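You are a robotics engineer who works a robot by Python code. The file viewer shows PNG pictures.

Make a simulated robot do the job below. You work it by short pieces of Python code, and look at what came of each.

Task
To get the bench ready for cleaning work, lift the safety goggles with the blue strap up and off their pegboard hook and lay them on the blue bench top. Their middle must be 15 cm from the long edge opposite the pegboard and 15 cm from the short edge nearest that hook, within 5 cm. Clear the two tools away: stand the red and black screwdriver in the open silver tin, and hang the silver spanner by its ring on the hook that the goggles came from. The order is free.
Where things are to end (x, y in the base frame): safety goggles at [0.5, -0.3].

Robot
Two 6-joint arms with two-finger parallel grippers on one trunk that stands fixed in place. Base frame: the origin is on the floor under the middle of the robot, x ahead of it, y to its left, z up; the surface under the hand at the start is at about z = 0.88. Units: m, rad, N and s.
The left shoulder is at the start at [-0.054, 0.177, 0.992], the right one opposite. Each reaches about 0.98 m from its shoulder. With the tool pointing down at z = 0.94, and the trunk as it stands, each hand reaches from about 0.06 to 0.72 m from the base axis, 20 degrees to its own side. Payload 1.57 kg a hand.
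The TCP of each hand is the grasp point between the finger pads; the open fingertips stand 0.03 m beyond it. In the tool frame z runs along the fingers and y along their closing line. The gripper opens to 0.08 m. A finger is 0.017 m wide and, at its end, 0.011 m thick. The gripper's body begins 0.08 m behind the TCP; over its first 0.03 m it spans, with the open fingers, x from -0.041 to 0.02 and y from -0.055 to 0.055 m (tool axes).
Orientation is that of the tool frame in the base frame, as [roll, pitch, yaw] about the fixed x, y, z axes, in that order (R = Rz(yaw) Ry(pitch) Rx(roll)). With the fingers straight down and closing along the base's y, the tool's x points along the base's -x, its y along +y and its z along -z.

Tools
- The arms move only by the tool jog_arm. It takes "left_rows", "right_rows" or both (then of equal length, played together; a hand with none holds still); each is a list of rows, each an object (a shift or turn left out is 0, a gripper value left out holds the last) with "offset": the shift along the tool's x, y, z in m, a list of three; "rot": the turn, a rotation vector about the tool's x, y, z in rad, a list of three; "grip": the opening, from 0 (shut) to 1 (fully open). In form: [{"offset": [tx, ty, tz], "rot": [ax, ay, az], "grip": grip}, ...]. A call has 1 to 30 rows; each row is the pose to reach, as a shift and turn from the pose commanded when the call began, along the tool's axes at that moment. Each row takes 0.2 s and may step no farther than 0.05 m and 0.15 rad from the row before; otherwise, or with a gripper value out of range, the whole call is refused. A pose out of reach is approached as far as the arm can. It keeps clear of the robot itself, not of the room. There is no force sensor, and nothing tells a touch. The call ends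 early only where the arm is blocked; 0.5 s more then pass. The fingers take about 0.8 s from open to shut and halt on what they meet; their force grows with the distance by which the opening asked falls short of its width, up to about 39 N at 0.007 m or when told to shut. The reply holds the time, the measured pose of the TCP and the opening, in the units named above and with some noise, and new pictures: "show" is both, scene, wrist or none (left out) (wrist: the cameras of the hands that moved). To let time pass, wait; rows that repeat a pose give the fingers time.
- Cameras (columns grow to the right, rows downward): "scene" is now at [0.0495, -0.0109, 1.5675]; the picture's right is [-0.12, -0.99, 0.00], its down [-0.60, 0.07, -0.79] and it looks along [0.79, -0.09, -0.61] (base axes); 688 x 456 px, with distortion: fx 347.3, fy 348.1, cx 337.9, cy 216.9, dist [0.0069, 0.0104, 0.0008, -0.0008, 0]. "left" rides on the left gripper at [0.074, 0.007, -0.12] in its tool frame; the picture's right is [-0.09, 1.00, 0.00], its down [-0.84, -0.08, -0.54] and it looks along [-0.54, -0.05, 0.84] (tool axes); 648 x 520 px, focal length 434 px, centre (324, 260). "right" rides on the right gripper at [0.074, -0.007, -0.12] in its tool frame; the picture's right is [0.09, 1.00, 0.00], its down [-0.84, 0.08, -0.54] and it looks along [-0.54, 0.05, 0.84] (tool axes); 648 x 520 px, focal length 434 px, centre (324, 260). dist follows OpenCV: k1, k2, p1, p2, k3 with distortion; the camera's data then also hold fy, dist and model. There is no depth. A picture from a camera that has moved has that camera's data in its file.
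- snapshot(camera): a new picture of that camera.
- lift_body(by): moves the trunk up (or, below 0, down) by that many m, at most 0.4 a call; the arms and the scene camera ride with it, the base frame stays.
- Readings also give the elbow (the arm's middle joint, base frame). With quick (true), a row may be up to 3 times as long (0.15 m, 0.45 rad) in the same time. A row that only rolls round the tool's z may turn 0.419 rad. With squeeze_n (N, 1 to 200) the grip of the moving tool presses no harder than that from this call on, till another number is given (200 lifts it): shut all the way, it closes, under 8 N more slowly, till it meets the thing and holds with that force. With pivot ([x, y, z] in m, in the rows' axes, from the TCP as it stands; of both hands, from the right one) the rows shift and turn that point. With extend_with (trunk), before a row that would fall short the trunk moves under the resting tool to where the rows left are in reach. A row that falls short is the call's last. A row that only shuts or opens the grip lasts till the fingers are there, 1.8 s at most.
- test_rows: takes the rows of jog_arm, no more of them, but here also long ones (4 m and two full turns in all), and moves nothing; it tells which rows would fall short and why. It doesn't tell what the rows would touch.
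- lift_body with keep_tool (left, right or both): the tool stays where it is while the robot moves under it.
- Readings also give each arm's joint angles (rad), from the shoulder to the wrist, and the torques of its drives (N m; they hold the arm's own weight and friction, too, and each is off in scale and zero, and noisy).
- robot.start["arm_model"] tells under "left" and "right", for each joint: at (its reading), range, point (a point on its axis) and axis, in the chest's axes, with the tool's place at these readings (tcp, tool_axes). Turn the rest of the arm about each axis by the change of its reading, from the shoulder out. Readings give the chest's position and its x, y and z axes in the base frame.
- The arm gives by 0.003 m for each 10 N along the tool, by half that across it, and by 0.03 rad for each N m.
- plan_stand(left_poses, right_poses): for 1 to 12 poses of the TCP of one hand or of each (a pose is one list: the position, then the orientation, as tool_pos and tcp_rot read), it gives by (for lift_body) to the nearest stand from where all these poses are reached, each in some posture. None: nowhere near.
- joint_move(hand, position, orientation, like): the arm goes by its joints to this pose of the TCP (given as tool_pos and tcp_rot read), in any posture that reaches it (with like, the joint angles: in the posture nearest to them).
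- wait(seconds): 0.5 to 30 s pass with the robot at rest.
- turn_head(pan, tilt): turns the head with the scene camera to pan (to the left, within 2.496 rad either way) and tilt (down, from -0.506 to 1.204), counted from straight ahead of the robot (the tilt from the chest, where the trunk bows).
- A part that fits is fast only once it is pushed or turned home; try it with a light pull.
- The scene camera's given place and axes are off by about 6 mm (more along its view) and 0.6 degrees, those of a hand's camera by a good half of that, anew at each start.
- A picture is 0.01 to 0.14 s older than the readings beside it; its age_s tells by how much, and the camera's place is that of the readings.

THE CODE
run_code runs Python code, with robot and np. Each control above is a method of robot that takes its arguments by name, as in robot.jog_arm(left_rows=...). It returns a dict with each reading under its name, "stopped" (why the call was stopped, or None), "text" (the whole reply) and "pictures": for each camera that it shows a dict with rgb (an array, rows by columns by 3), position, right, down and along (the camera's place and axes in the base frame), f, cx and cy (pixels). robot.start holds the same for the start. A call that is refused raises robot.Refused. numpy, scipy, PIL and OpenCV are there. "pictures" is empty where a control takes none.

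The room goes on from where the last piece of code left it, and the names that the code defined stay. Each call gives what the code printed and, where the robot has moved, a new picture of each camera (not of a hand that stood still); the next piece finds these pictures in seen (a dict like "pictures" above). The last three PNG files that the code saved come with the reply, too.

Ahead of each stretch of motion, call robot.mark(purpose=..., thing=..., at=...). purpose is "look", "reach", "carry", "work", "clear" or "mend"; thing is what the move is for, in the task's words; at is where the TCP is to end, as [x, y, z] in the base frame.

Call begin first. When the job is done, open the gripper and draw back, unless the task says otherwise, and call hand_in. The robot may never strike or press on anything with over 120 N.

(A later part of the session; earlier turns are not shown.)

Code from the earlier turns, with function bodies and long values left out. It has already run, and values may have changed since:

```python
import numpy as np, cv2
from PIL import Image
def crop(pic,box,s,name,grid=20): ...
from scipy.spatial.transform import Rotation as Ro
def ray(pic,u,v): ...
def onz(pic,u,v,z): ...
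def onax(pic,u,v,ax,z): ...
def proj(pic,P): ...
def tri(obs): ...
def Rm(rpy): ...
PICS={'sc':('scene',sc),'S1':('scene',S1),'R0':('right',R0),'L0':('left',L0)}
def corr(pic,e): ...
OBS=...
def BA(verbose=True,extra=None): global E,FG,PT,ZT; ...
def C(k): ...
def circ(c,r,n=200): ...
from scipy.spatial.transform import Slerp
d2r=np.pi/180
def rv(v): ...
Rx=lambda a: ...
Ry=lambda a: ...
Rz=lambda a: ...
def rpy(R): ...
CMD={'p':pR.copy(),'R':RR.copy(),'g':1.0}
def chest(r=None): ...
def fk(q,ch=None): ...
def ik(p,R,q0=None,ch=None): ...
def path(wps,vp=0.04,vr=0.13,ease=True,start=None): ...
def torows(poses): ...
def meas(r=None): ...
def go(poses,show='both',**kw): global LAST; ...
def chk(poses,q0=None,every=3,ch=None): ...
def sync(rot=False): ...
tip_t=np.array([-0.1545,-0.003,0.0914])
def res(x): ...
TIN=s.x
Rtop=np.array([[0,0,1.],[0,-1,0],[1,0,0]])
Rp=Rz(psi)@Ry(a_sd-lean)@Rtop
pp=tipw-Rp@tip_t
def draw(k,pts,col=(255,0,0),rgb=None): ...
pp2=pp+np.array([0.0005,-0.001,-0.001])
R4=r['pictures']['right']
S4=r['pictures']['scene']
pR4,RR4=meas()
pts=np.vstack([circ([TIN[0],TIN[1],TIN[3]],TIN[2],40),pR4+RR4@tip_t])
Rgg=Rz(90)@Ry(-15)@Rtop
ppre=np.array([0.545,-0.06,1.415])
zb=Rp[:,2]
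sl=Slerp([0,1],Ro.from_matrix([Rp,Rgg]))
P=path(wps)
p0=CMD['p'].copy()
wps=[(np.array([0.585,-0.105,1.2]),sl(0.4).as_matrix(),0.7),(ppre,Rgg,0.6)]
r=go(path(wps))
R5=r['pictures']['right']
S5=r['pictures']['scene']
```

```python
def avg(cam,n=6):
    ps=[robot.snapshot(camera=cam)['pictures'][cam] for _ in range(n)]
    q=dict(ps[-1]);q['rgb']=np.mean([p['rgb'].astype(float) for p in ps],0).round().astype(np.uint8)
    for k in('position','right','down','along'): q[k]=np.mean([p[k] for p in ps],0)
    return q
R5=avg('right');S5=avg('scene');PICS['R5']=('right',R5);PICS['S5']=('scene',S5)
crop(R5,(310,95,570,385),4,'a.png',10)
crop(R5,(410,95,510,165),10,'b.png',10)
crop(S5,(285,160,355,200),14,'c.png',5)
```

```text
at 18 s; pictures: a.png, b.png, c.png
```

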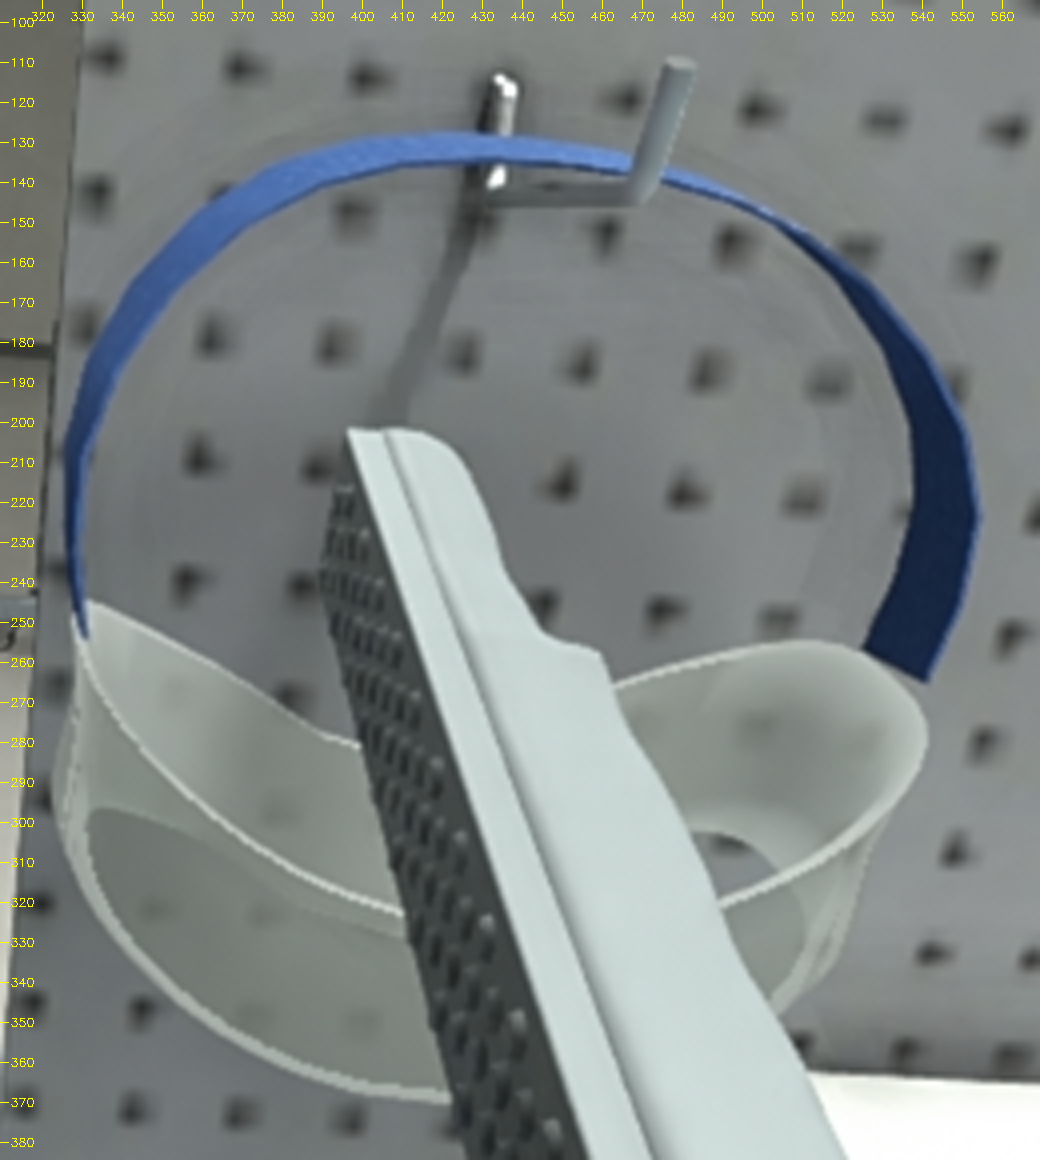

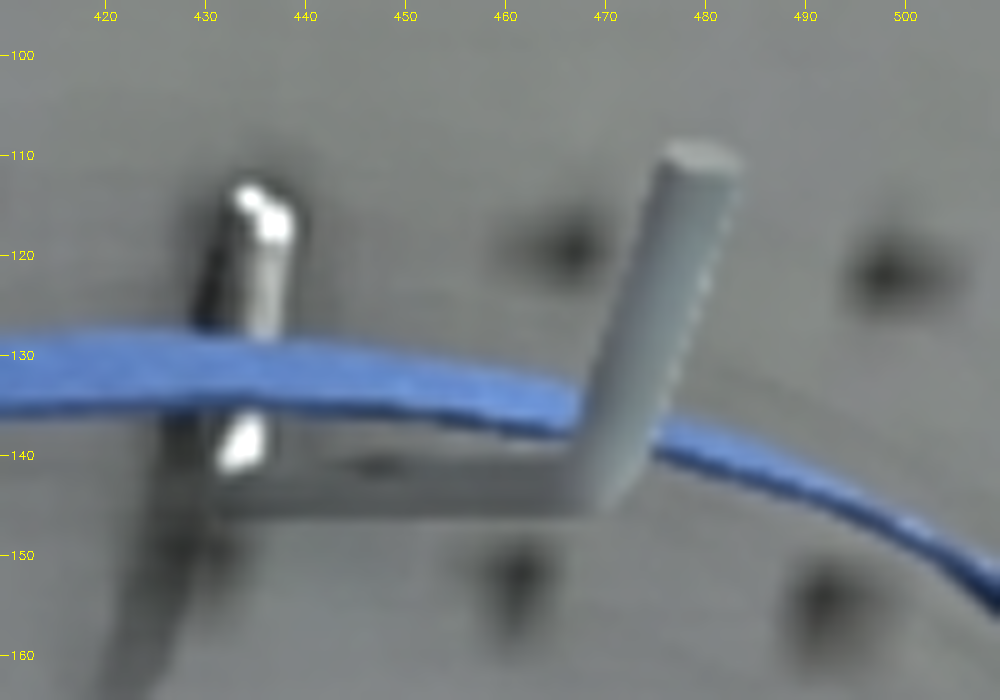

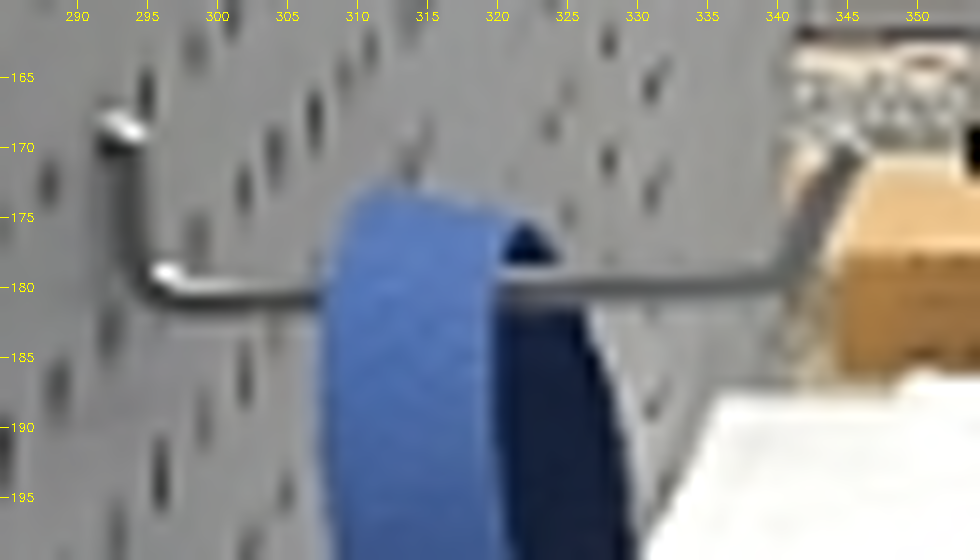

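```python
OBS['hookroot']=[('sc',176.5,40.3),('S5',293.2,168.8),('R5',435.5,116.5)]
OBS['hooktip']=[('sc',240,37.5),('S5',345.5,169.3),('R5',479.5,110.3)]
OBS['hookbend']=[('sc',235.7,51),('S5',340.3,179.6),('R5',470,142.5)]
OBS['hookin']=[('sc',182.3,54),('S5',295.2,180.2),('R5',432.5,143)]
OBS['strapN']=[('sc',228.7,122),('S5',324.7,239.7),('R5',330.5,254)]
OBS['strapNb']=[('sc',214.7,122.5),('S5',312.6,239.7)]
OBS['strapF']=[('sc',232,90.7),('S5',329.7,208.8),('R5',541.5,264.8)]
del OBS['strapNb']
OBS['13'].append(('R2',594.3,149.5))
BA()
c=C('S5');c5=C('R5')
print('strap back',onax(c,312.6,239.7,0,PT['strapN'][0]))
yf=PT['strapN'][1]
for u,v in [(330.5,254),(329.5,230),(330.5,215),(333,203),(339,189),(351,170),(368,153),(390,141),(415,135.5),(440,135),(470,138),(500,147),(525,163),(545,190),(554,223),(541.5,264.8)]: print(onax(c5,u,v,1,yf))
```

```text
cost 23.129880376866307 zt 0.879089064736589 0.0016838193765048482 [0.028  0.0082]
scene [ 0.0022 -0.0042 -0.006   0.0029  0.0065 -0.0112]
right [-0.0025 -0.0029  0.0017 -0.0017  0.0033  0.0031]
left [ 0.0018 -0.0006  0.0007  0.0005  0.0075  0.002 ]
hole [ 0.5352 -0.166   0.9103] [0.0015 0.0005 0.002 ] [[0.2, -0.1], [0.2, -0.2], [0.1, -0.2], [-0.1, 0.1]]
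sdtip [ 0.7239 -0.1562  0.8841] [0.0034 0.0008 0.0023] [[-0.3, 0.1], [-0.1, -0.1], [0.0, 0.1]]
ring [ 0.6349 -0.0844  0.8852] [0.0021 0.0011 0.0022] [[-0.0, 0.5], [-0.1, 0.4], [-0.1, 0.3]]
jaw1 [ 0.4752 -0.0956  0.8832] [0.0009 0.0008 0.0017] [[-0.1, -0.3], [1.5, 0.2], [-0.2, -0.0], [-0.3, -0.2]]
jaw2 [ 0.4714 -0.0805  0.8829] [0.0008 0.0009 0.0016] [[0.8, 0.0], [0.6, 0.4], [-0.0, 0.3], [-0.0, -0.2]]
13 [ 0.5149 -0.084   0.8842] [0.001  0.0009 0.0015] [[-0.4, -0.3], [0.8, -0.4], [0.4, 0.2], [-1.6, 0.9], [0.8, -0.4]]
cR [ 0.353  -0.4487  0.8783] [0.0013 0.0018 0.0023] [[-0.3, -2.5], [-0.0, -0.5]]
cL [0.3495 0.1693 0.8787] [0.001  0.001  0.0021] [[-0.2, -0.5], [-0.1, -0.2]]
trunkTR [0.5008 0.0972 1.0262] [0.003  0.0013 0.0042] [[-0.0, 0.4], [-0.2, 0.9]]
trunkTL [0.5119 0.1728 1.01  ] [0.0046 0.0009 0.0064] [[-0.0, 0.3], [-0.2, 0.6]]
padR [ 0.8557 -0.136   0.891 ] [0.0037 0.0011 0.002 ] [[0.3, -1.0], [0.0, 0.3], [0.8, 0.5], [0.4, -0.3]]
hookroot [0.6307 0.1531 1.4688] [0.0011 0.0019 0.0007] [[0.1, -0.3], [-0.1, 0.2], [-0.0, 0.1]]
hooktip [0.6301 0.0625 1.4716] [0.001  0.0018 0.0006] [[0.1, 0.3], [-0.1, 0.2], [0.0, -0.1]]
strapN [0.5553 0.0866 1.3735] [0.0007 0.0017 0.0008] [[0.0, -0.1], [-0.1, -0.1], [-0.0, 0.1]]
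strapF [0.7102 0.1005 1.3721] [0.0016 0.002  0.001 ] [[0.1, -0.7], [-0.2, -0.1], [-0.1, 0.3]]
hookbend [0.6313 0.0715 1.4536] [0.001  0.0019 0.0006] [[0.3, -0.0], [-0.3, -0.1], [-0.0, 0.0]]
hookin [0.6307 0.1501 1.4494] [0.0011 0.0019 0.0007] [[-0.0, 0.5], [0.0, -0.2], [0.0, -0.2]]
strap back [0.5553 0.1061 1.3721]
[0.5553 0.0866 1.3736]
[0.5532 0.0866 1.3901]
[0.553  0.0866 1.4003]
[0.5539 0.0866 1.4083]
[0.557  0.0866 1.4177]
[0.5635 0.0866 1.4304]
[0.5731 0.0866 1.4417]
[0.5861 0.0866 1.4501]
[0.6013 0.0866 1.4547]
[0.617  0.0866 1.4562]
[0.6362 0.0866 1.456 ]
[0.6564 0.0866 1.4521]
[0.6747 0.0866 1.4436]
[0.6919 0.0866 1.4276]
[0.7034 0.0866 1.4063]
[0.702  0.0866 1.3764]
at 18 s; pictures: none, as the robot has not moved
```

```python
print('lens bottom',onax(c5,424,370,1,0.07),onax(c5,410,323,1,0.07),onax(c,296,255,0,0.6),onax(c,338,250,0,0.6),onax(c,335,268,0,0.62),onax(c,296,261,0,0.6))
Rgg=Rz(92)@Ry(-15)@Rtop
strap=np.array([0.5525,0.097,1.3995])
pgg=strap-Rgg[:,2]*0.012
print(pgg,pgg+Rgg[:,2]*0.029)
P=path([(pgg-Rgg[:,2]*0.06+[0,0,0.008],Rgg,0.45),(pgg,Rgg,0.4)],vp=0.03);chk(P)
P2=path([(pgg+[0,0,0.034],Rgg,0),(pgg+[0,-0.09,0.036],Rgg,0)],start=(pgg,Rgg,0),vp=0.02);chk(P2)
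print(robot.test_rows(right_rows=torows(P+P2))['text'][:300])
```

```text
lens bottom [0.627  0.07   1.2985] [0.6119 0.07   1.334 ] [0.6    0.1453 1.3198] [0.6    0.0698 1.3349] [0.62   0.0772 1.288 ] [0.6    0.1457 1.3078]
[0.5529 0.0854 1.3964] [0.5519 0.1134 1.4039]
0 [ 0.5476 -0.0471  1.4081] [0.15 0.52 1.1  1.83 1.76 1.47] 0.0 wrist [ 0.5493 -0.2596  1.3511]
3 [0.5549 0.0289 1.3889] [0.01 0.52 1.16 1.83 1.65 1.44] 0.0 wrist [ 0.5623 -0.1834  1.3319]
6 [0.5529 0.0854 1.3964] [-0.09  0.54  1.13  1.82  1.55  1.42] 0.0 wrist [ 0.5603 -0.127   1.3395]
0 [0.5529 0.0854 1.4068] [-0.09  0.55  1.08  1.82  1.55  1.42] 0.0 wrist [ 0.5603 -0.127   1.3499]
3 [0.5529 0.0537 1.4321] [-0.03  0.61  0.95  1.83  1.61  1.43] 0.0 wrist [ 0.5603 -0.1587  1.3751]
6 [0.5529 0.0028 1.4324] [0.06 0.62 0.94 1.83 1.7  1.46] 0.0 wrist [ 0.5603 -0.2096  1.3754]
7 [ 0.5529 -0.0046  1.4324] [0.07 0.62 0.94 1.83 1.71 1.46] 0.0 wrist [ 0.5603 -0.217   1.3755]
every row is in reach
at 18 s; pictures: scene
```

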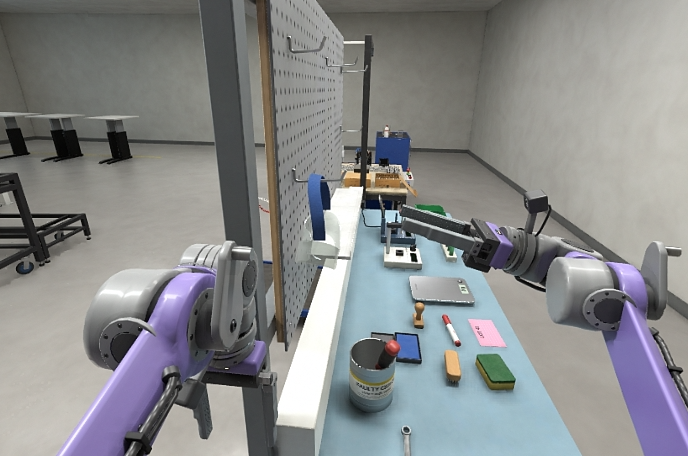

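```python
robot.mark(purpose="reach",thing="safety goggles",at=pgg.tolist())
P=path([(pgg-Rgg[:,2]*0.05+[0,0,0.012],Rgg,0.45),(pgg,Rgg,0.4)],vp=0.03)
r=go(P)
R6=avg('right');S6=avg('scene');PICS['R6']=('right',R6);PICS['S6']=('scene',S6)
crop(S6,(285,160,400,280),8,'c.png',10)
```

```text
stopped None t 19.7 pos [0.5538 0.0874 1.396 ] err mm [ 0.9  2.  -0.4] rot err [-0.001  -0.0008 -0.0042] w 0.0323
 q [-0.093, 0.538, 0.0, 1.126, 1.826, 1.55, 1.417] tau [-0.63, -20.78, 0.36, -10.28, 0.95, 0.17, 0.01] chest [-0.0838, -0.0003, 0.9965]
at 20 s; pictures: scene, right, c.png
```

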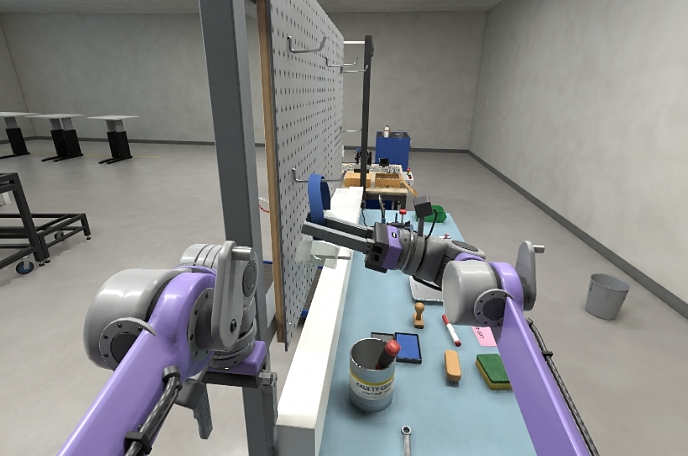

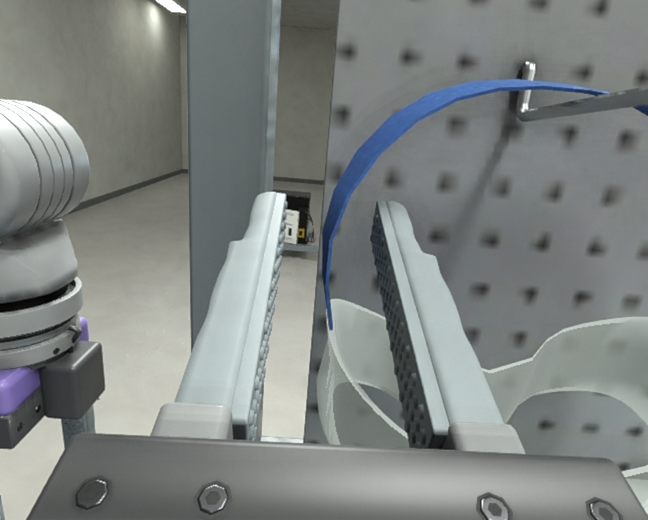

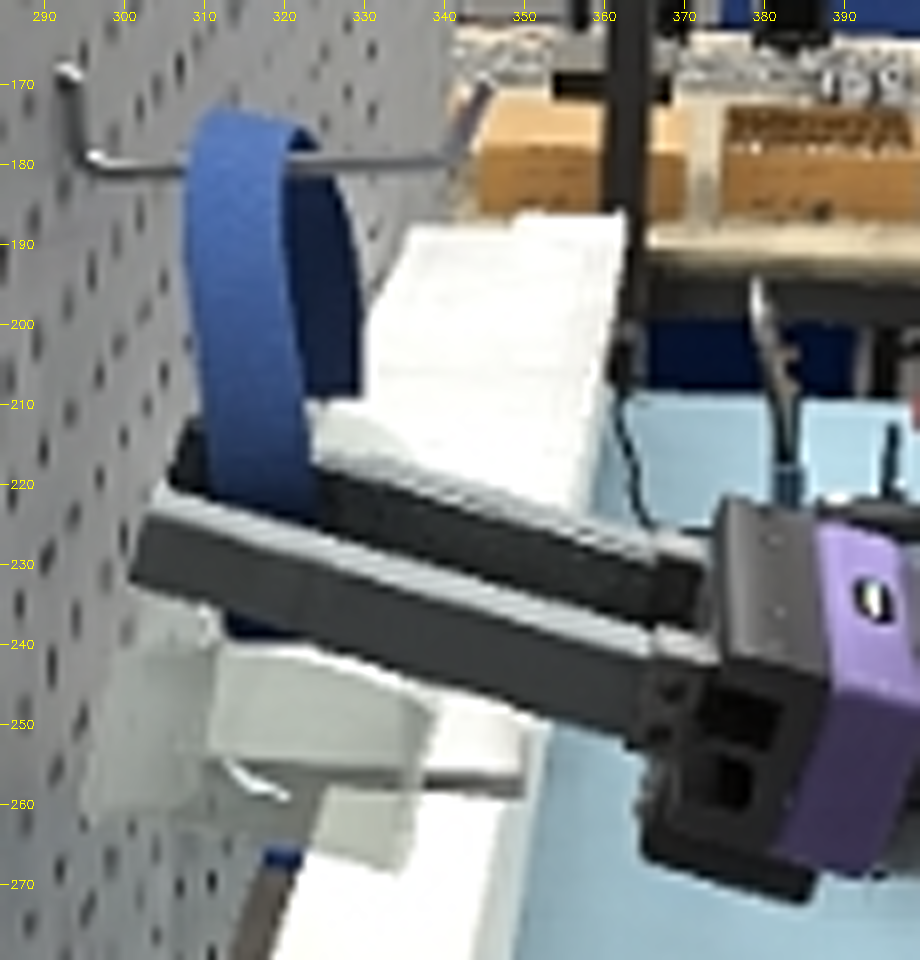

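```python
r=go([(pgg,Rgg,0)],show='none')
robot.mark(purpose="carry",thing="safety goggles",at=[0.422,-0.27,0.935])
pl=pgg+[0,-0.004,0.034]
r=go(path([(pl,Rgg,0)],vp=0.012))
R7=r['pictures']['right'];S7=r['pictures']['scene'];PICS['R7']=('right',R7);PICS['S7']=('scene',S7)
crop(S7,(285,140,400,260),8,'c.png',10)
```

```text
stopped None t 20.5 pos [0.554  0.0872 1.3957] err mm [ 1.1  1.8 -0.7] rot err [-0.002   0.0004 -0.001 ] w 0.0042
 q [-0.093, 0.538, 0.0, 1.126, 1.824, 1.55, 1.419] tau [-0.52, -21.12, 0.26, -10.64, 1.07, 0.25, 0.01] chest [-0.0837, -0.0004, 0.9965]
stopped None t 21.8 pos [0.5536 0.0812 1.4291] err mm [ 0.7 -0.2 -1.3] rot err [-0.002  0.001 -0.002] w 0.0041
 q [-0.082, 0.62, 0.0, 0.946, 1.824, 1.559, 1.422] tau [-0.53, -21.32, 0.21, -9.86, 1.13, 0.31, 0.0] chest [-0.0838, -0.0004, 0.9965]
at 22 s; pictures: scene, right, c.png
```

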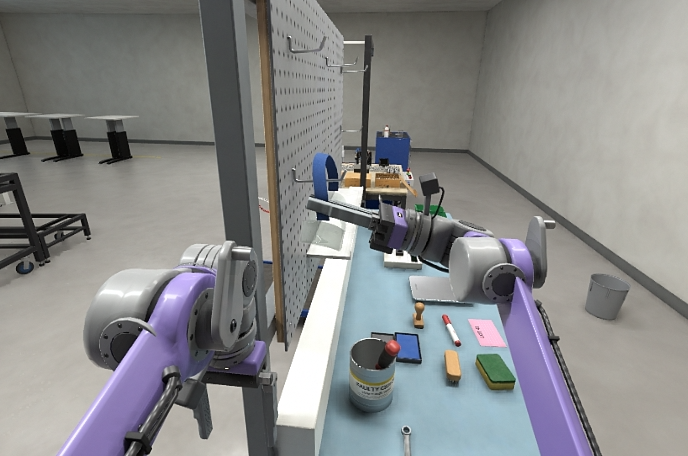

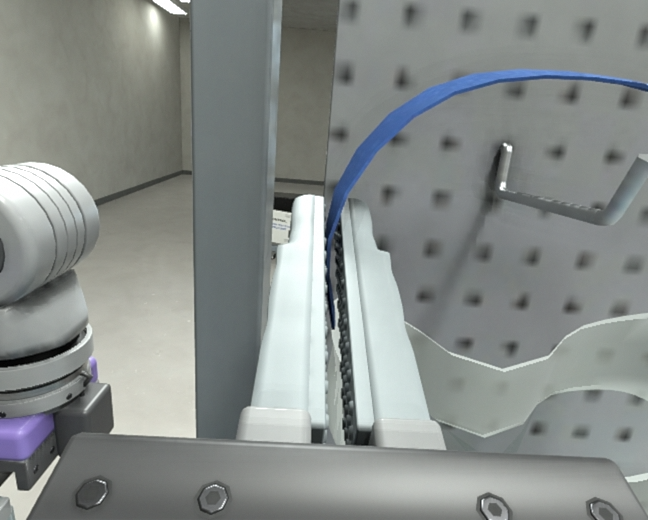

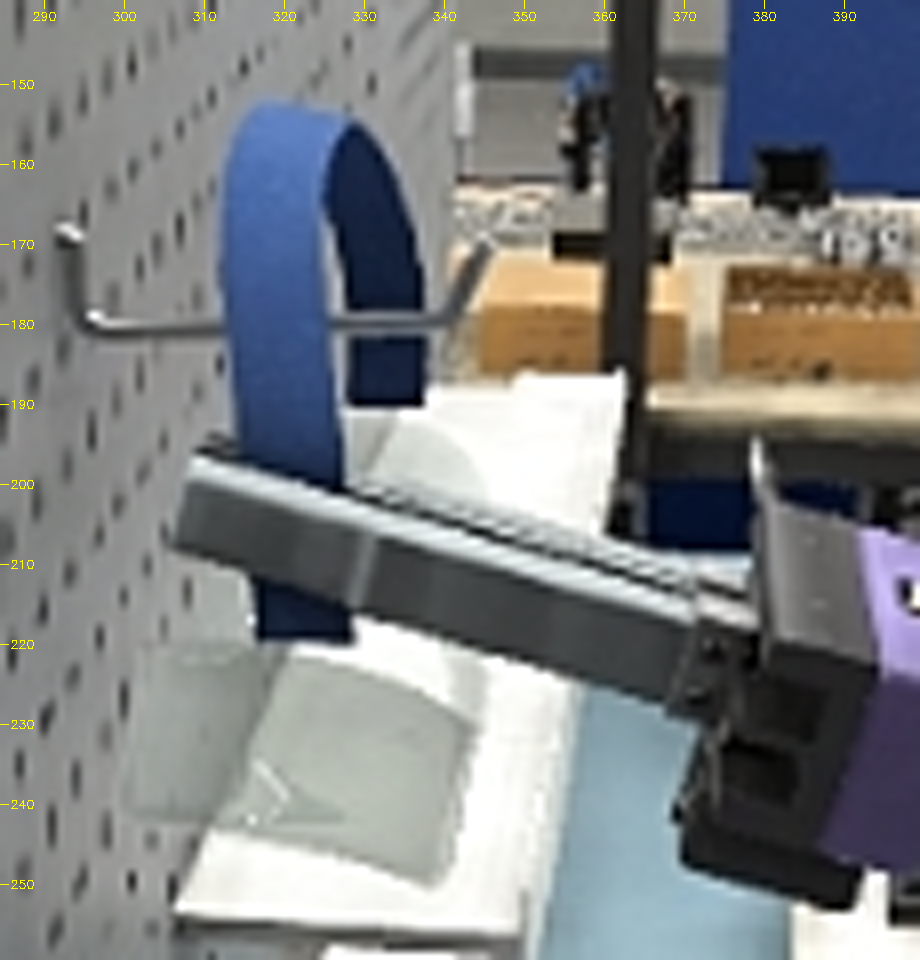

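```python
pR7,RR7=meas()
R7=avg('right');S7=avg('scene');PICS['R7']=('right',R7);PICS['S7']=('scene',S7)
crop(R7,(300,50,648,480),2,'a.png',20)
crop(R6,(300,50,648,480),2,'b.png',20)
c7=C('S7');h7=C('R7')
N,e=tri([(c7,328.7,219.7),(h7,333,328)]);print('N',N,e)
Nb=onax(c7,316.5,219.7,0,N[0]);print('Nb',Nb)
o,d=ray(c7,337.4,190)
ts=np.linspace(0.5,0.9,4000);F=(o+ts[:,None]*d);F=F[np.argmin(abs(np.linalg.norm(F-N,axis=1)-0.1555))];print('F',F)
T,e=tri([(c7,328,154.5),(h7,600,79)]);print('top',T,e)
for u,v in [(450,100),(500,82),(550,78),(600,80),(640,89)]:
    o,d=ray(h7,u,v);print(u,v,[np.round(proj(c7,o+d*(y-o[1])/d[1])[0],1).tolist() for y in (0.08,0.09,0.1)],o+d*(0.09-o[1])/d[1])
crop(S7,(290,145,360,260),9,'c.png',5)
```

```text
N [0.5558 0.0806 1.4085] [array([-0.2, -0.4]), array([-0.7,  1.9])]
Nb [0.5558 0.0997 1.4067]
F [0.7111 0.0852 1.4117]
top [0.6304 0.0928 1.4949] [array([-0.2,  0.6]), array([ 2.2, -3.6])]
450 100 [[331.5, 168.5], [325.4, 167.5], [319.4, 166.5]] [0.5848 0.09   1.4838]
500 82 [[332.6, 163.1], [326.7, 161.7], [320.9, 160.4]] [0.5989 0.09   1.4901]
550 78 [[333.7, 160.1], [328.0, 158.5], [322.4, 157.0]] [0.6135 0.09   1.4925]
600 80 [[334.8, 158.0], [329.3, 156.4], [323.9, 154.8]] [0.6285 0.09   1.4932]
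640 89 [[335.6, 157.5], [330.3, 155.9], [325.1, 154.3]] [0.6412 0.09   1.4918]
at 22 s; pictures: a.png, b.png, c.png
```

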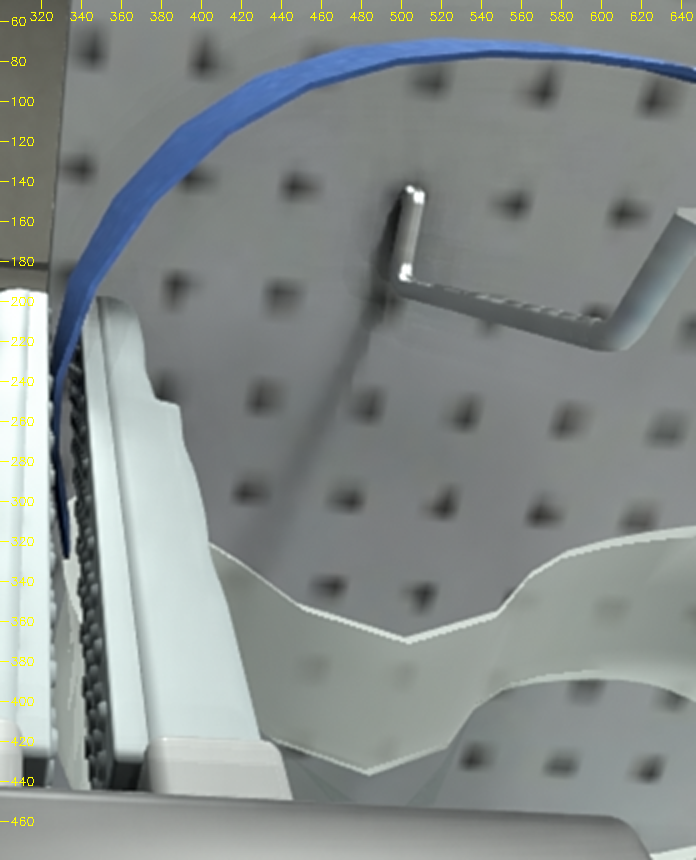

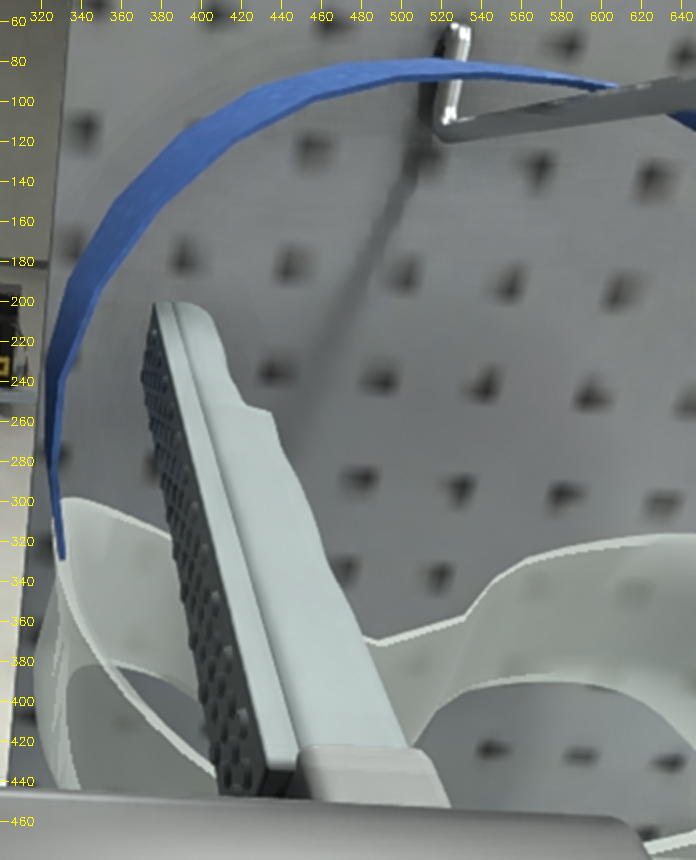

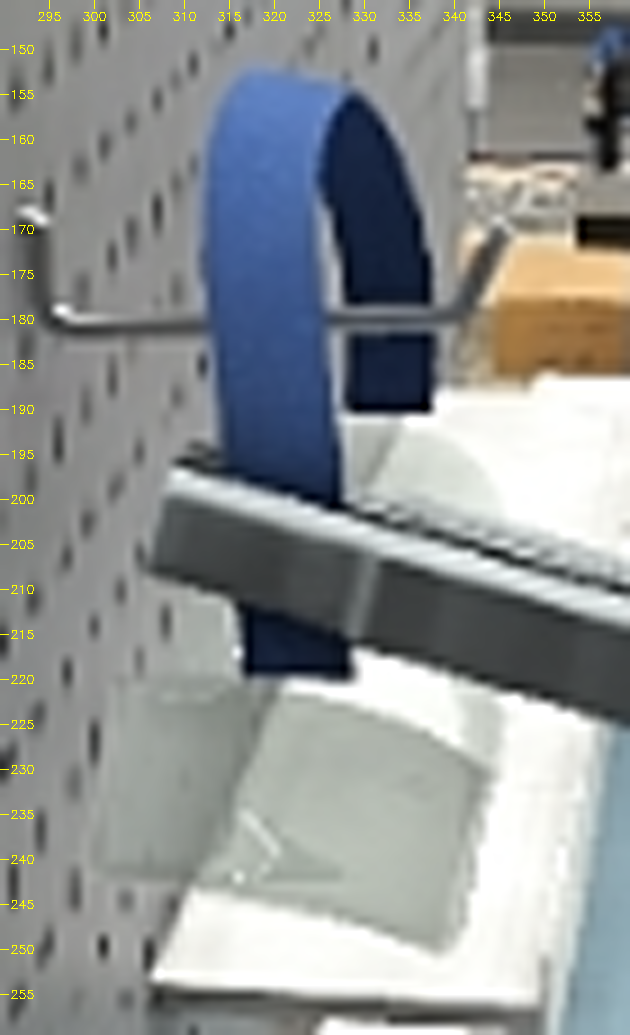

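```python
K1,e=tri([(c7,301.5,220),(h7,503,369)]);print(K1,e)
K2,e=tri([(c7,300,241.5),(h7,483,435)]);print(K2,e)
a=(F-N)/np.linalg.norm(F-N);b=T-(F+N)/2;b-=a*(a@b);b/=np.linalg.norm(b);dd=np.cross(b,a)
G=np.stack([a,b,-dd],1);print(G,np.linalg.det(G))
O=(F+N)/2
for n,K in dict(K1=K1,K2=K2,T=T,tcp=pR7,Nb=Nb,tip=pR7+RR7[:,2]*0.029).items(): print(n,G.T@(K-O))
print('lens',G.T@(np.array([0.632,0.066,1.2985+0.036])-O))
```

```text
[0.649  0.1439 1.3653] [array([0.6, 1.6]), array([ 1.8, -5.9])]
[0.6485 0.1475 1.3215] [array([0.7, 1.4]), array([ 1.3, -5.5])]
[[ 0.9993 -0.0241  0.027 ]
 [ 0.0296  0.1163 -0.9928]
 [ 0.0208  0.9929  0.117 ]] 1.0000000000000004
K1 [ 0.0164 -0.0378 -0.0655]
K2 [ 0.0151 -0.0808 -0.0741]
T [-0.001   0.0854 -0.    ]
tcp [-0.0795  0.0206  0.0017]
Nb [-0.0772  0.0005 -0.0192]
tip [-0.0794  0.0313 -0.0253]
lens [-0.0035 -0.077   0.0079]
at 22 s; pictures: none, as the robot has not moved
```

```python
for x in (0.575,0.59,0.605): print(onax(c7,302,221,0,x),onax(c7,300,241.5,0,x))
d_rest=np.array([0,np.cos(8*d2r),np.sin(8*d2r)]);d_rest-=a*(a@d_rest);d_rest/=np.linalg.norm(d_rest)
A=np.stack([a,np.cross(-d_rest,a),-d_rest],1)   # goggles frame now -> identity on the bench
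Rpl=A.T@CMD['R'];print(Rpl)
gp={'lensN':[0.588,0.136,1.345],'lensF':[0.678,0.139,1.347],'rear':[0.63,0.113,1.495],'lensapex':[0.632,0.066,1.333],'F':F,'cen':[0.633,0.10,1.412]}
gt={k:RR7.T@(np.array(v)-pR7) for k,v in gp.items()}
for k,v in gt.items(): print(k,Rpl@v)
ppl=np.array([0.421,-0.27,0.921])
sl=Slerp([0,1],Ro.from_matrix([Rgg,Rpl]))
wps=[(pl+[0,-0.085,0.001],Rgg,0),(np.array([0.52,-0.12,1.36]),sl(0.12).as_matrix(),0),(np.array([0.45,-0.24,1.13]),sl(0.7).as_matrix(),0),(ppl+[0,0,0.035],Rpl,0)]
P=path(wps);print(len(P));chk(P)
for p,R,g in P[:8]: print(p+R@gt['rear'],p+R@gt['lensF'])
print(robot.test_rows(right_rows=torows(P))['text'][:300])
```

```text
[0.575  0.1273 1.3956] [0.575  0.1316 1.3585]
[0.59   0.1307 1.3897] [0.59   0.1351 1.3515]
[0.605  0.1341 1.3838] [0.605  0.1386 1.3445]
[[ 0.0215  0.9998  0.0003]
 [ 0.9922 -0.0213  0.1225]
 [ 0.1225 -0.0023 -0.9925]]
lensN [ 0.0342 -0.0914 -0.0417]
lensF [ 0.1243 -0.0912 -0.0423]
rear [ 0.0785  0.0597 -0.0382]
lensapex [ 0.076  -0.0943  0.0305]
F [ 0.1572 -0.0203  0.0032]
cen [ 0.0795 -0.0208 -0.0139]
20
0 [0.5529 0.0602 1.4309] [-0.04  0.61  0.95  1.83  1.6   1.43] 0.0 wrist [ 0.5603 -0.1522  1.374 ]
3 [ 0.5454 -0.0521  1.4163] [0.16 0.58 1.   1.79 1.79 1.48] 0.0 wrist [ 0.5526 -0.2667  1.3682]
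6 [ 0.5134 -0.1352  1.3428] [0.33 0.47 1.17 1.56 1.93 1.43] 0.0 wrist [ 0.5195 -0.3552  1.3436]
9 [ 0.485  -0.1897  1.2607] [0.42 0.41 1.22 1.17 1.93 1.28] 0.0 wrist [ 0.4893 -0.3943  1.3416]
12 [ 0.4617 -0.225   1.1791] [0.42 0.31 1.32 0.8  1.79 1.19] 0.0 wrist [ 0.464  -0.3859  1.3291]
15 [ 0.439  -0.2531  1.0742] [0.37 0.19 1.54 0.48 1.61 1.19] 0.0 wrist [ 0.4398 -0.3504  1.2715]
18 [ 0.423  -0.2687  0.9709] [0.28 0.16 1.82 0.2  1.48 1.29] 0.0 wrist [ 0.423  -0.3044  1.188 ]
19 [ 0.421 -0.27   0.956] [0.26 0.17 1.86 0.16 1.47 1.31] 0.0 wrist [ 0.4209 -0.2969  1.1744]
[0.6292 0.092  1.497 ] [0.6773 0.1184 1.3491]
[0.6292 0.0526 1.4974] [0.6773 0.079  1.3495]
[0.6285 0.0151 1.496 ] [0.6766 0.0409 1.348 ]
[ 0.6217 -0.0176  1.4809] [0.6699 0.0025 1.3321]
[ 0.6114 -0.0449  1.4572] [ 0.6597 -0.0338  1.3074]
[ 0.6004 -0.0679  1.4295] [ 0.6487 -0.0678  1.2793]
[ 0.5898 -0.0877  1.3984] [ 0.6382 -0.1013  1.2488]
[ 0.5794 -0.1036  1.3634] [ 0.6278 -0.1353  1.2167]
every row is in reach
at 22 s; pictures: scene
```

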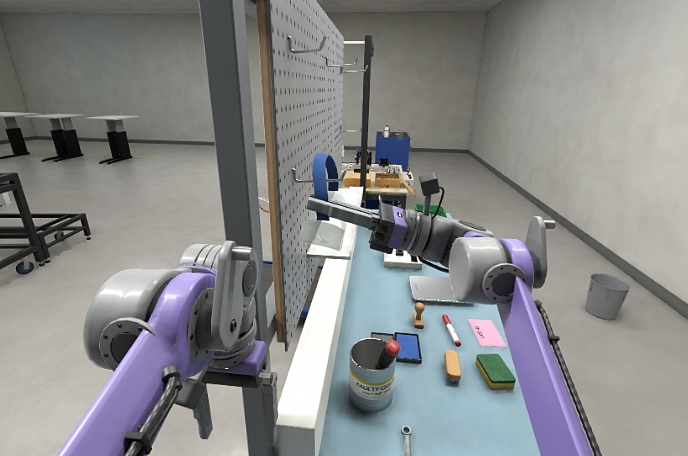

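```python
wps=[(pl+[0,-0.085,0.001],Rgg,0),(np.array([0.52,-0.105,1.36]),sl(0.18).as_matrix(),0),(np.array([0.45,-0.225,1.13]),sl(0.75).as_matrix(),0),(ppl+[0,0,0.03],Rpl,0)]
P=path(wps,vp=0.036)
r=go(P,show='none')
r=robot.turn_head(pan=-0.25,tilt=0.85)
R8=avg('right');S8=avg('scene');PICS['R8']=('right',R8);PICS['S8']=('scene',S8);pR8,RR8=meas(r)
print(pR8)
pts=[pR8+RR8@v for v in gt.values()]
print(proj(C('S8'),np.array(pts)))
crop(draw('S8',pts),(360,170,540,350),5,'a.png',10)
```

```text
stopped None t 26.5 pos [ 0.421  -0.2723  0.9489] err mm [ 0.  -2.3 -2.1] rot err [ 0.0022 -0.0018 -0.0014] w 0.0041
 q [0.269, 0.175, 0.0, 1.881, 0.159, 1.466, 1.306] tau [0.15, -14.88, 0.39, -10.17, 0.03, -0.03, 0.04] chest [-0.0836, -0.0005, 0.9966]
[ 0.4209 -0.272   0.9493]
[[432.3818 245.746 ]
 [417.3787 217.6662]
 [365.1791 241.8863]
 [432.9191 211.7823]
 [388.4785 200.3812]
 [398.9005 228.8707]]
at 28 s; pictures: scene, right, a.png
```

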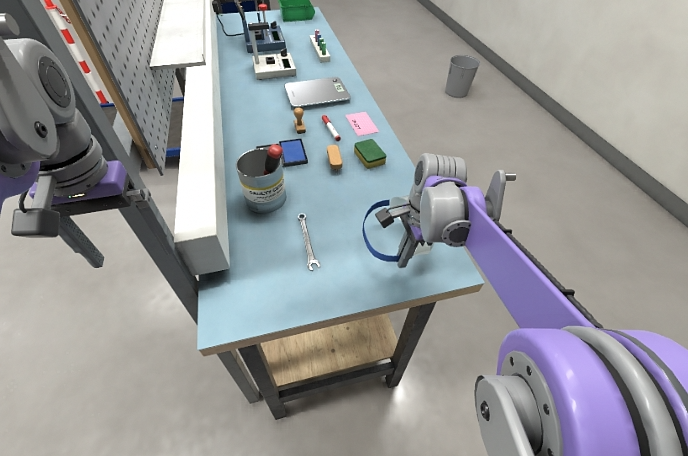

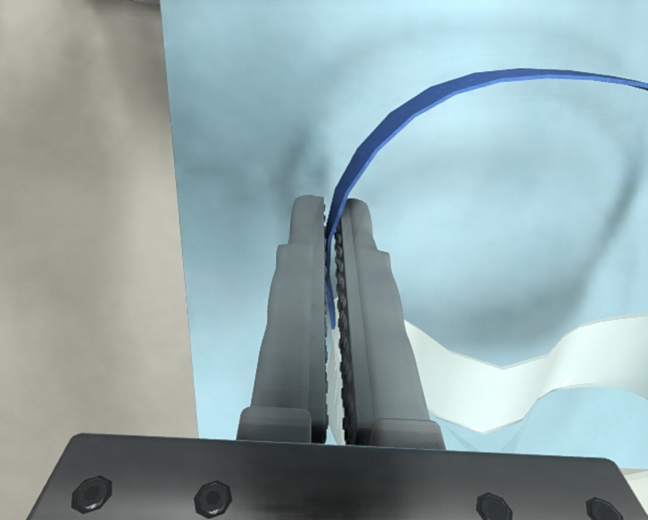

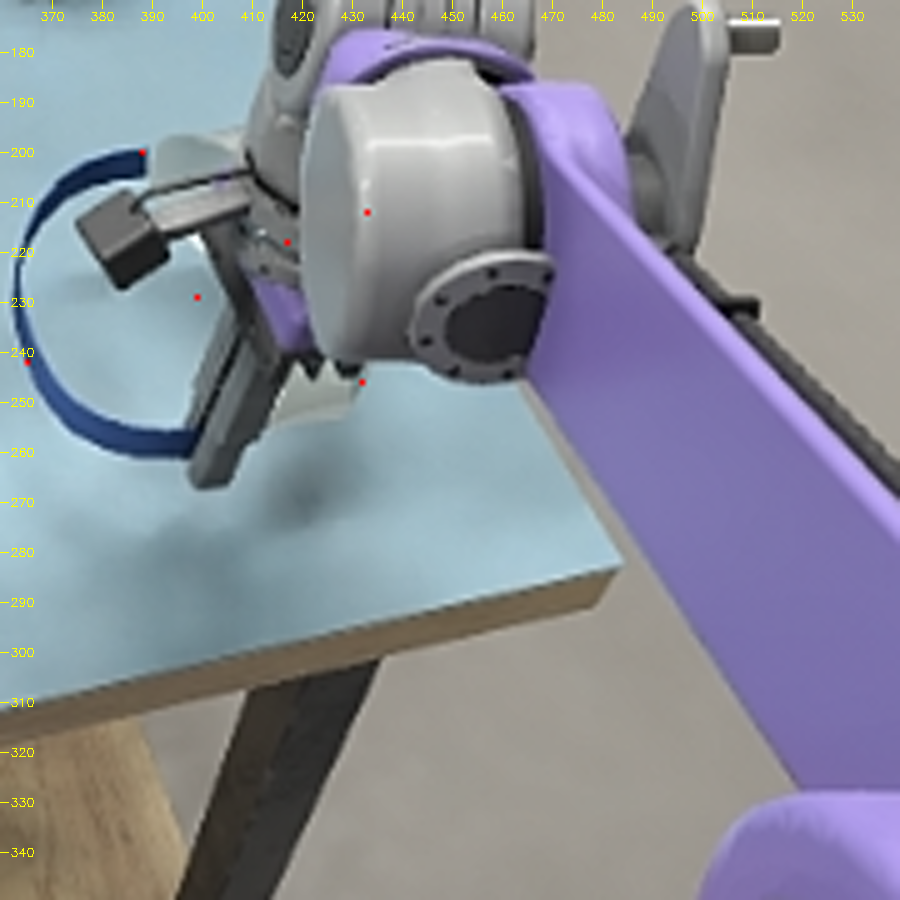

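```python
def totool(pic,p,R):
    q=dict(pic);q['position']=R.T@(pic['position']-p)
    for k in('right','down','along'):q[k]=R.T@pic[k]
    return q
t7=totool(C('S7'),pR7,RR7);t8=totool(C('S8'),pR8,RR8)
for a_,b_ in (((300,241.5),(429,253)),((302,221),(413,254))):
    K,e=tri([(t7,*a_),(t8,*b_)]);print(RR8@K,e)
```

```text
[ 0.0147 -0.0737 -0.0388] [array([ 0. , -0.1]), array([0.1, 0. ])]
[ 0.0215 -0.0385 -0.0405] [array([ 0. , -0.6]), array([0.5, 0. ])]
at 28 s; pictures: none, as the robot has not moved
```

```python
ppl=np.array([0.421,-0.269,0.9205])
r=go([(ppl+[0,0,0.02],Rpl,0),(ppl+[0,0,0.010],Rpl,0),(ppl+[0,0,0.004],Rpl,0),(ppl+[0,0,0.001],Rpl,0),(ppl,Rpl,0)])
R9=r['pictures']['right'];S9=r['pictures']['scene']
crop(S9,(340,170,520,350),5,'a.png',10)
im=np.dstack([R9['rgb'][...,0],R8['rgb'][...,0],R8['rgb'][...,0]]);Image.fromarray(im).save('b.png')
```

```text
stopped None t 28.9 pos [ 0.4202 -0.2695  0.9217] err mm [-0.8 -0.5  1.2] rot err [-0.0049 -0.0038 -0.0016] w 0.004
 q [0.26, 0.209, 0.0, 1.969, 0.152, 1.461, 1.318] tau [-0.2, -13.97, 0.35, -9.3, 0.07, 0.02, 0.03] chest [-0.0841, -0.0002, 0.9966]
at 29 s; pictures: scene, right, a.png, b.png
```

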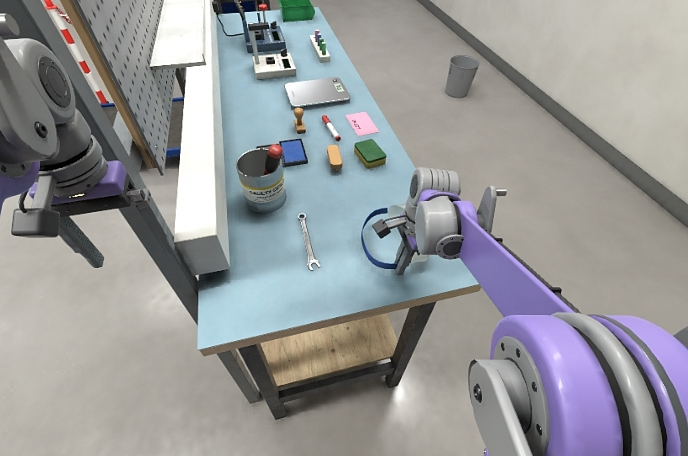

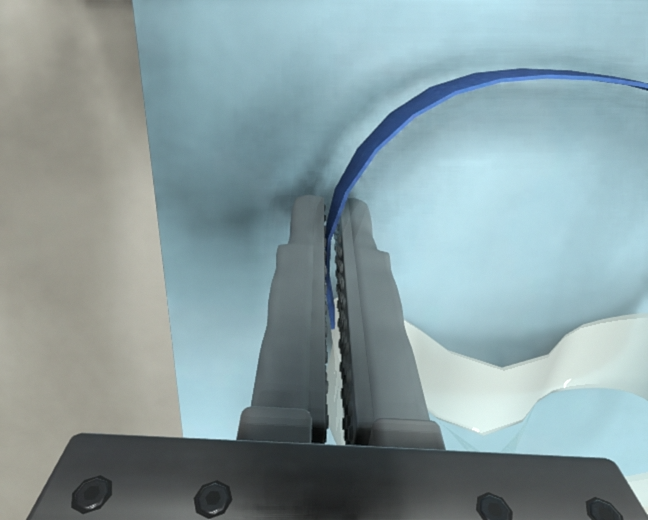

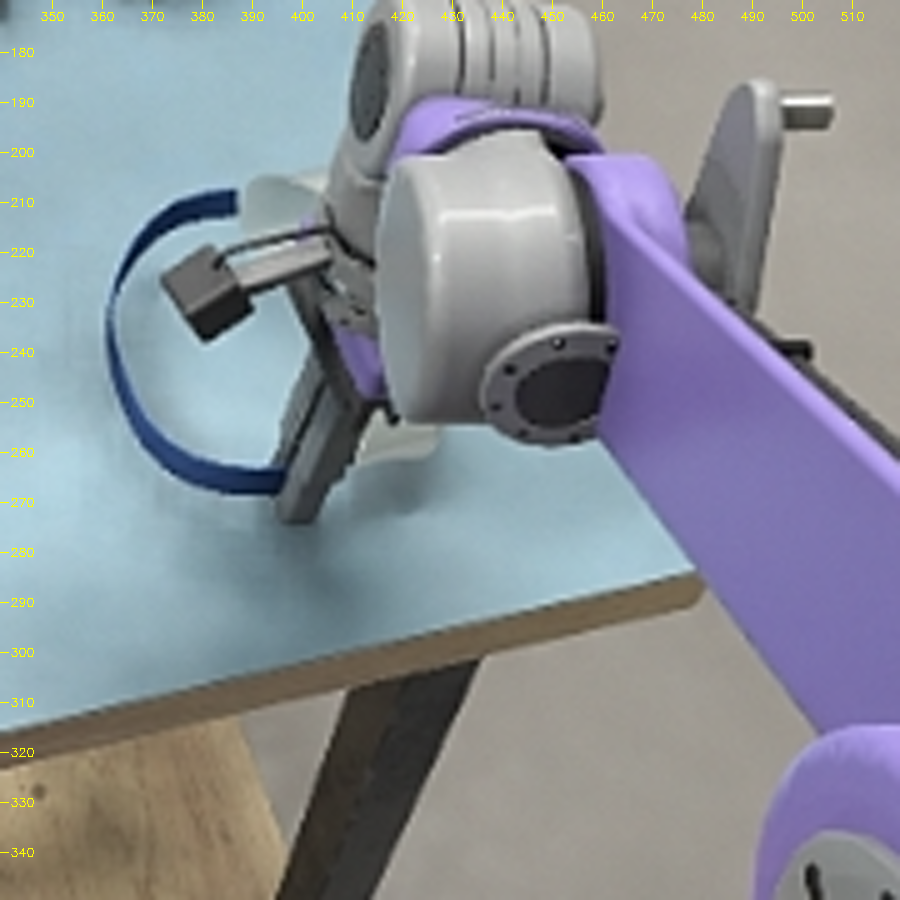

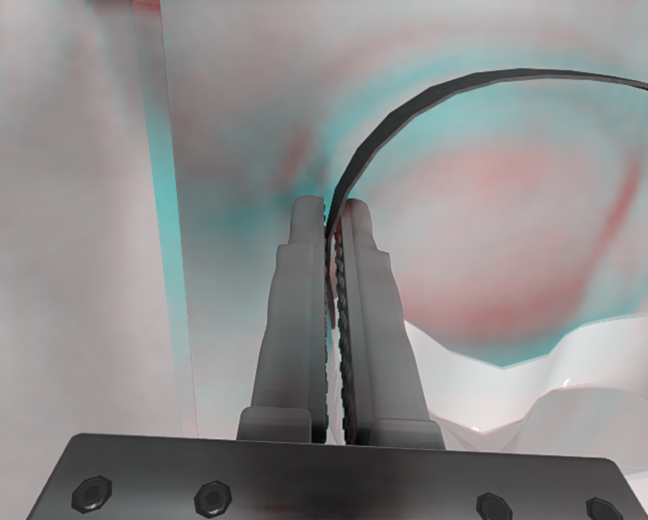

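```python
HT=PT['hooktip'].copy();HB=PT['hookbend'].copy();HI=PT['hookin'].copy()
wv=(HT-HB)/np.linalg.norm(HT-HB);print(wv)
def span_pose(ring,theta,yawn,phi,beta,d,depth=0.026):
    # n: ring axis (into the hook); s: toward the ring along the shank
    n=np.array([0,np.cos(theta*d2r),-np.sin(theta*d2r)]);s0=np.array([0,np.sin(theta*d2r),np.cos(theta*d2r)])
    Q=rv(-s0*yawn*d2r);n=Q@n
    s=rv(n*phi*d2r)@s0
    z=np.sin(beta*d2r)*s+np.cos(beta*d2r)*n;x=-np.cos(beta*d2r)*s+np.sin(beta*d2r)*n
    R=np.stack([x,np.cross(z,x),z],1)
    return ring-d*s-depth*z,R,n,s
def reachd(p,R,dz=0):
    cp,cR=chest();W=cR.T@(p-0.22*R[:,2]-cp-[0,0,dz])-[0.03,-0.1766,0]
    return np.hypot(np.hypot(W[0],W[1])-0.1,W[2])
ring0=HT+wv*0.012
for beta in (20,25,30,35,40,45):
  for dz in (0,0.05):
    best=None
    for th in np.arange(20,70,2):
        for yw in np.arange(0,30,2):
            for ph in range(10,75,5):
                p,R,n,s=span_pose(ring0,th,yw,ph,beta,0.11)
                if reachd(p,R,dz)<0.648:
                    dev=np.degrees(np.arccos(-n@wv))
                    if best is None or dev<best[0]-0.3: best=(round(dev,1),th,yw,ph,n,s)
    print(beta,dz,best)
p,R,n,s=span_pose(ring0,50,5,45,35,0.11)
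for k in (0,0.01,0.02,0.03,0.04,0.05):
    pk=p+k*np.array([0.6,0,0.8])
    print(round(reachd(pk,R),3),round(reachd(pk,R,0.053),3),robot.plan_stand(right_poses=[pk.tolist()+rpy(R).tolist()])['text'])
```

```text
[-0.0561 -0.4455  0.8935]
20 0 (np.float64(24.5), np.int64(50), np.int64(24), 50, array([ 0.4067,  0.5872, -0.6998]), array([0.6998, 0.2921, 0.6519]))
20 0.05 (np.float64(16.5), np.int64(56), np.int64(18), 50, array([ 0.309 ,  0.5318, -0.7885]), array([0.7286, 0.4005, 0.5557]))
25 0 (np.float64(20.2), np.int64(52), np.int64(20), 50, array([ 0.342 ,  0.5785, -0.7405]), array([0.7198, 0.3452, 0.6022]))
25 0.05 (np.float64(12.1), np.int64(58), np.int64(14), 55, array([ 0.2419,  0.5142, -0.8229]), array([0.7948, 0.3814, 0.472 ]))
30 0 (np.float64(15.8), np.int64(54), np.int64(16), 50, array([ 0.2756,  0.565 , -0.7777]), array([0.7364, 0.3959, 0.5486]))
30 0.05 (np.float64(8.9), np.int64(56), np.int64(8), 50, array([ 0.1392,  0.5538, -0.821 ]), array([0.7586, 0.4733, 0.4478]))
35 0 (np.float64(12.1), np.int64(58), np.int64(14), 50, array([ 0.2419,  0.5142, -0.8229]), array([0.7433, 0.4469, 0.4978]))
35 0.05 (np.float64(4.5), np.int64(60), np.int64(6), 50, array([ 0.1045,  0.4973, -0.8613]), array([0.7618, 0.5166, 0.3907]))
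40 0 (np.float64(8.9), np.int64(56), np.int64(8), 45, array([ 0.1392,  0.5538, -0.821 ]), array([0.7002, 0.5312, 0.477 ]))
40 0.05 (np.float64(0.9), np.int64(64), np.int64(4), 55, array([ 0.0698,  0.4373, -0.8966]), array([0.8172, 0.4905, 0.3028]))
45 0 (np.float64(4.5), np.int64(60), np.int64(6), 50, array([ 0.1045,  0.4973, -0.8613]), array([0.7618, 0.5166, 0.3907]))
45 0.05 (np.float64(0.9), np.int64(64), np.int64(4), 35, array([ 0.0698,  0.4373, -0.8966]), array([0.5722, 0.7187, 0.3951]))
0.66 0.618 by: 0.0
0.67 0.628 by: None
0.68 0.638 by: None
0.69 0.648 by: None
0.7 0.658 by: None
0.71 0.668 by: None
at 29 s; pictures: scene
```

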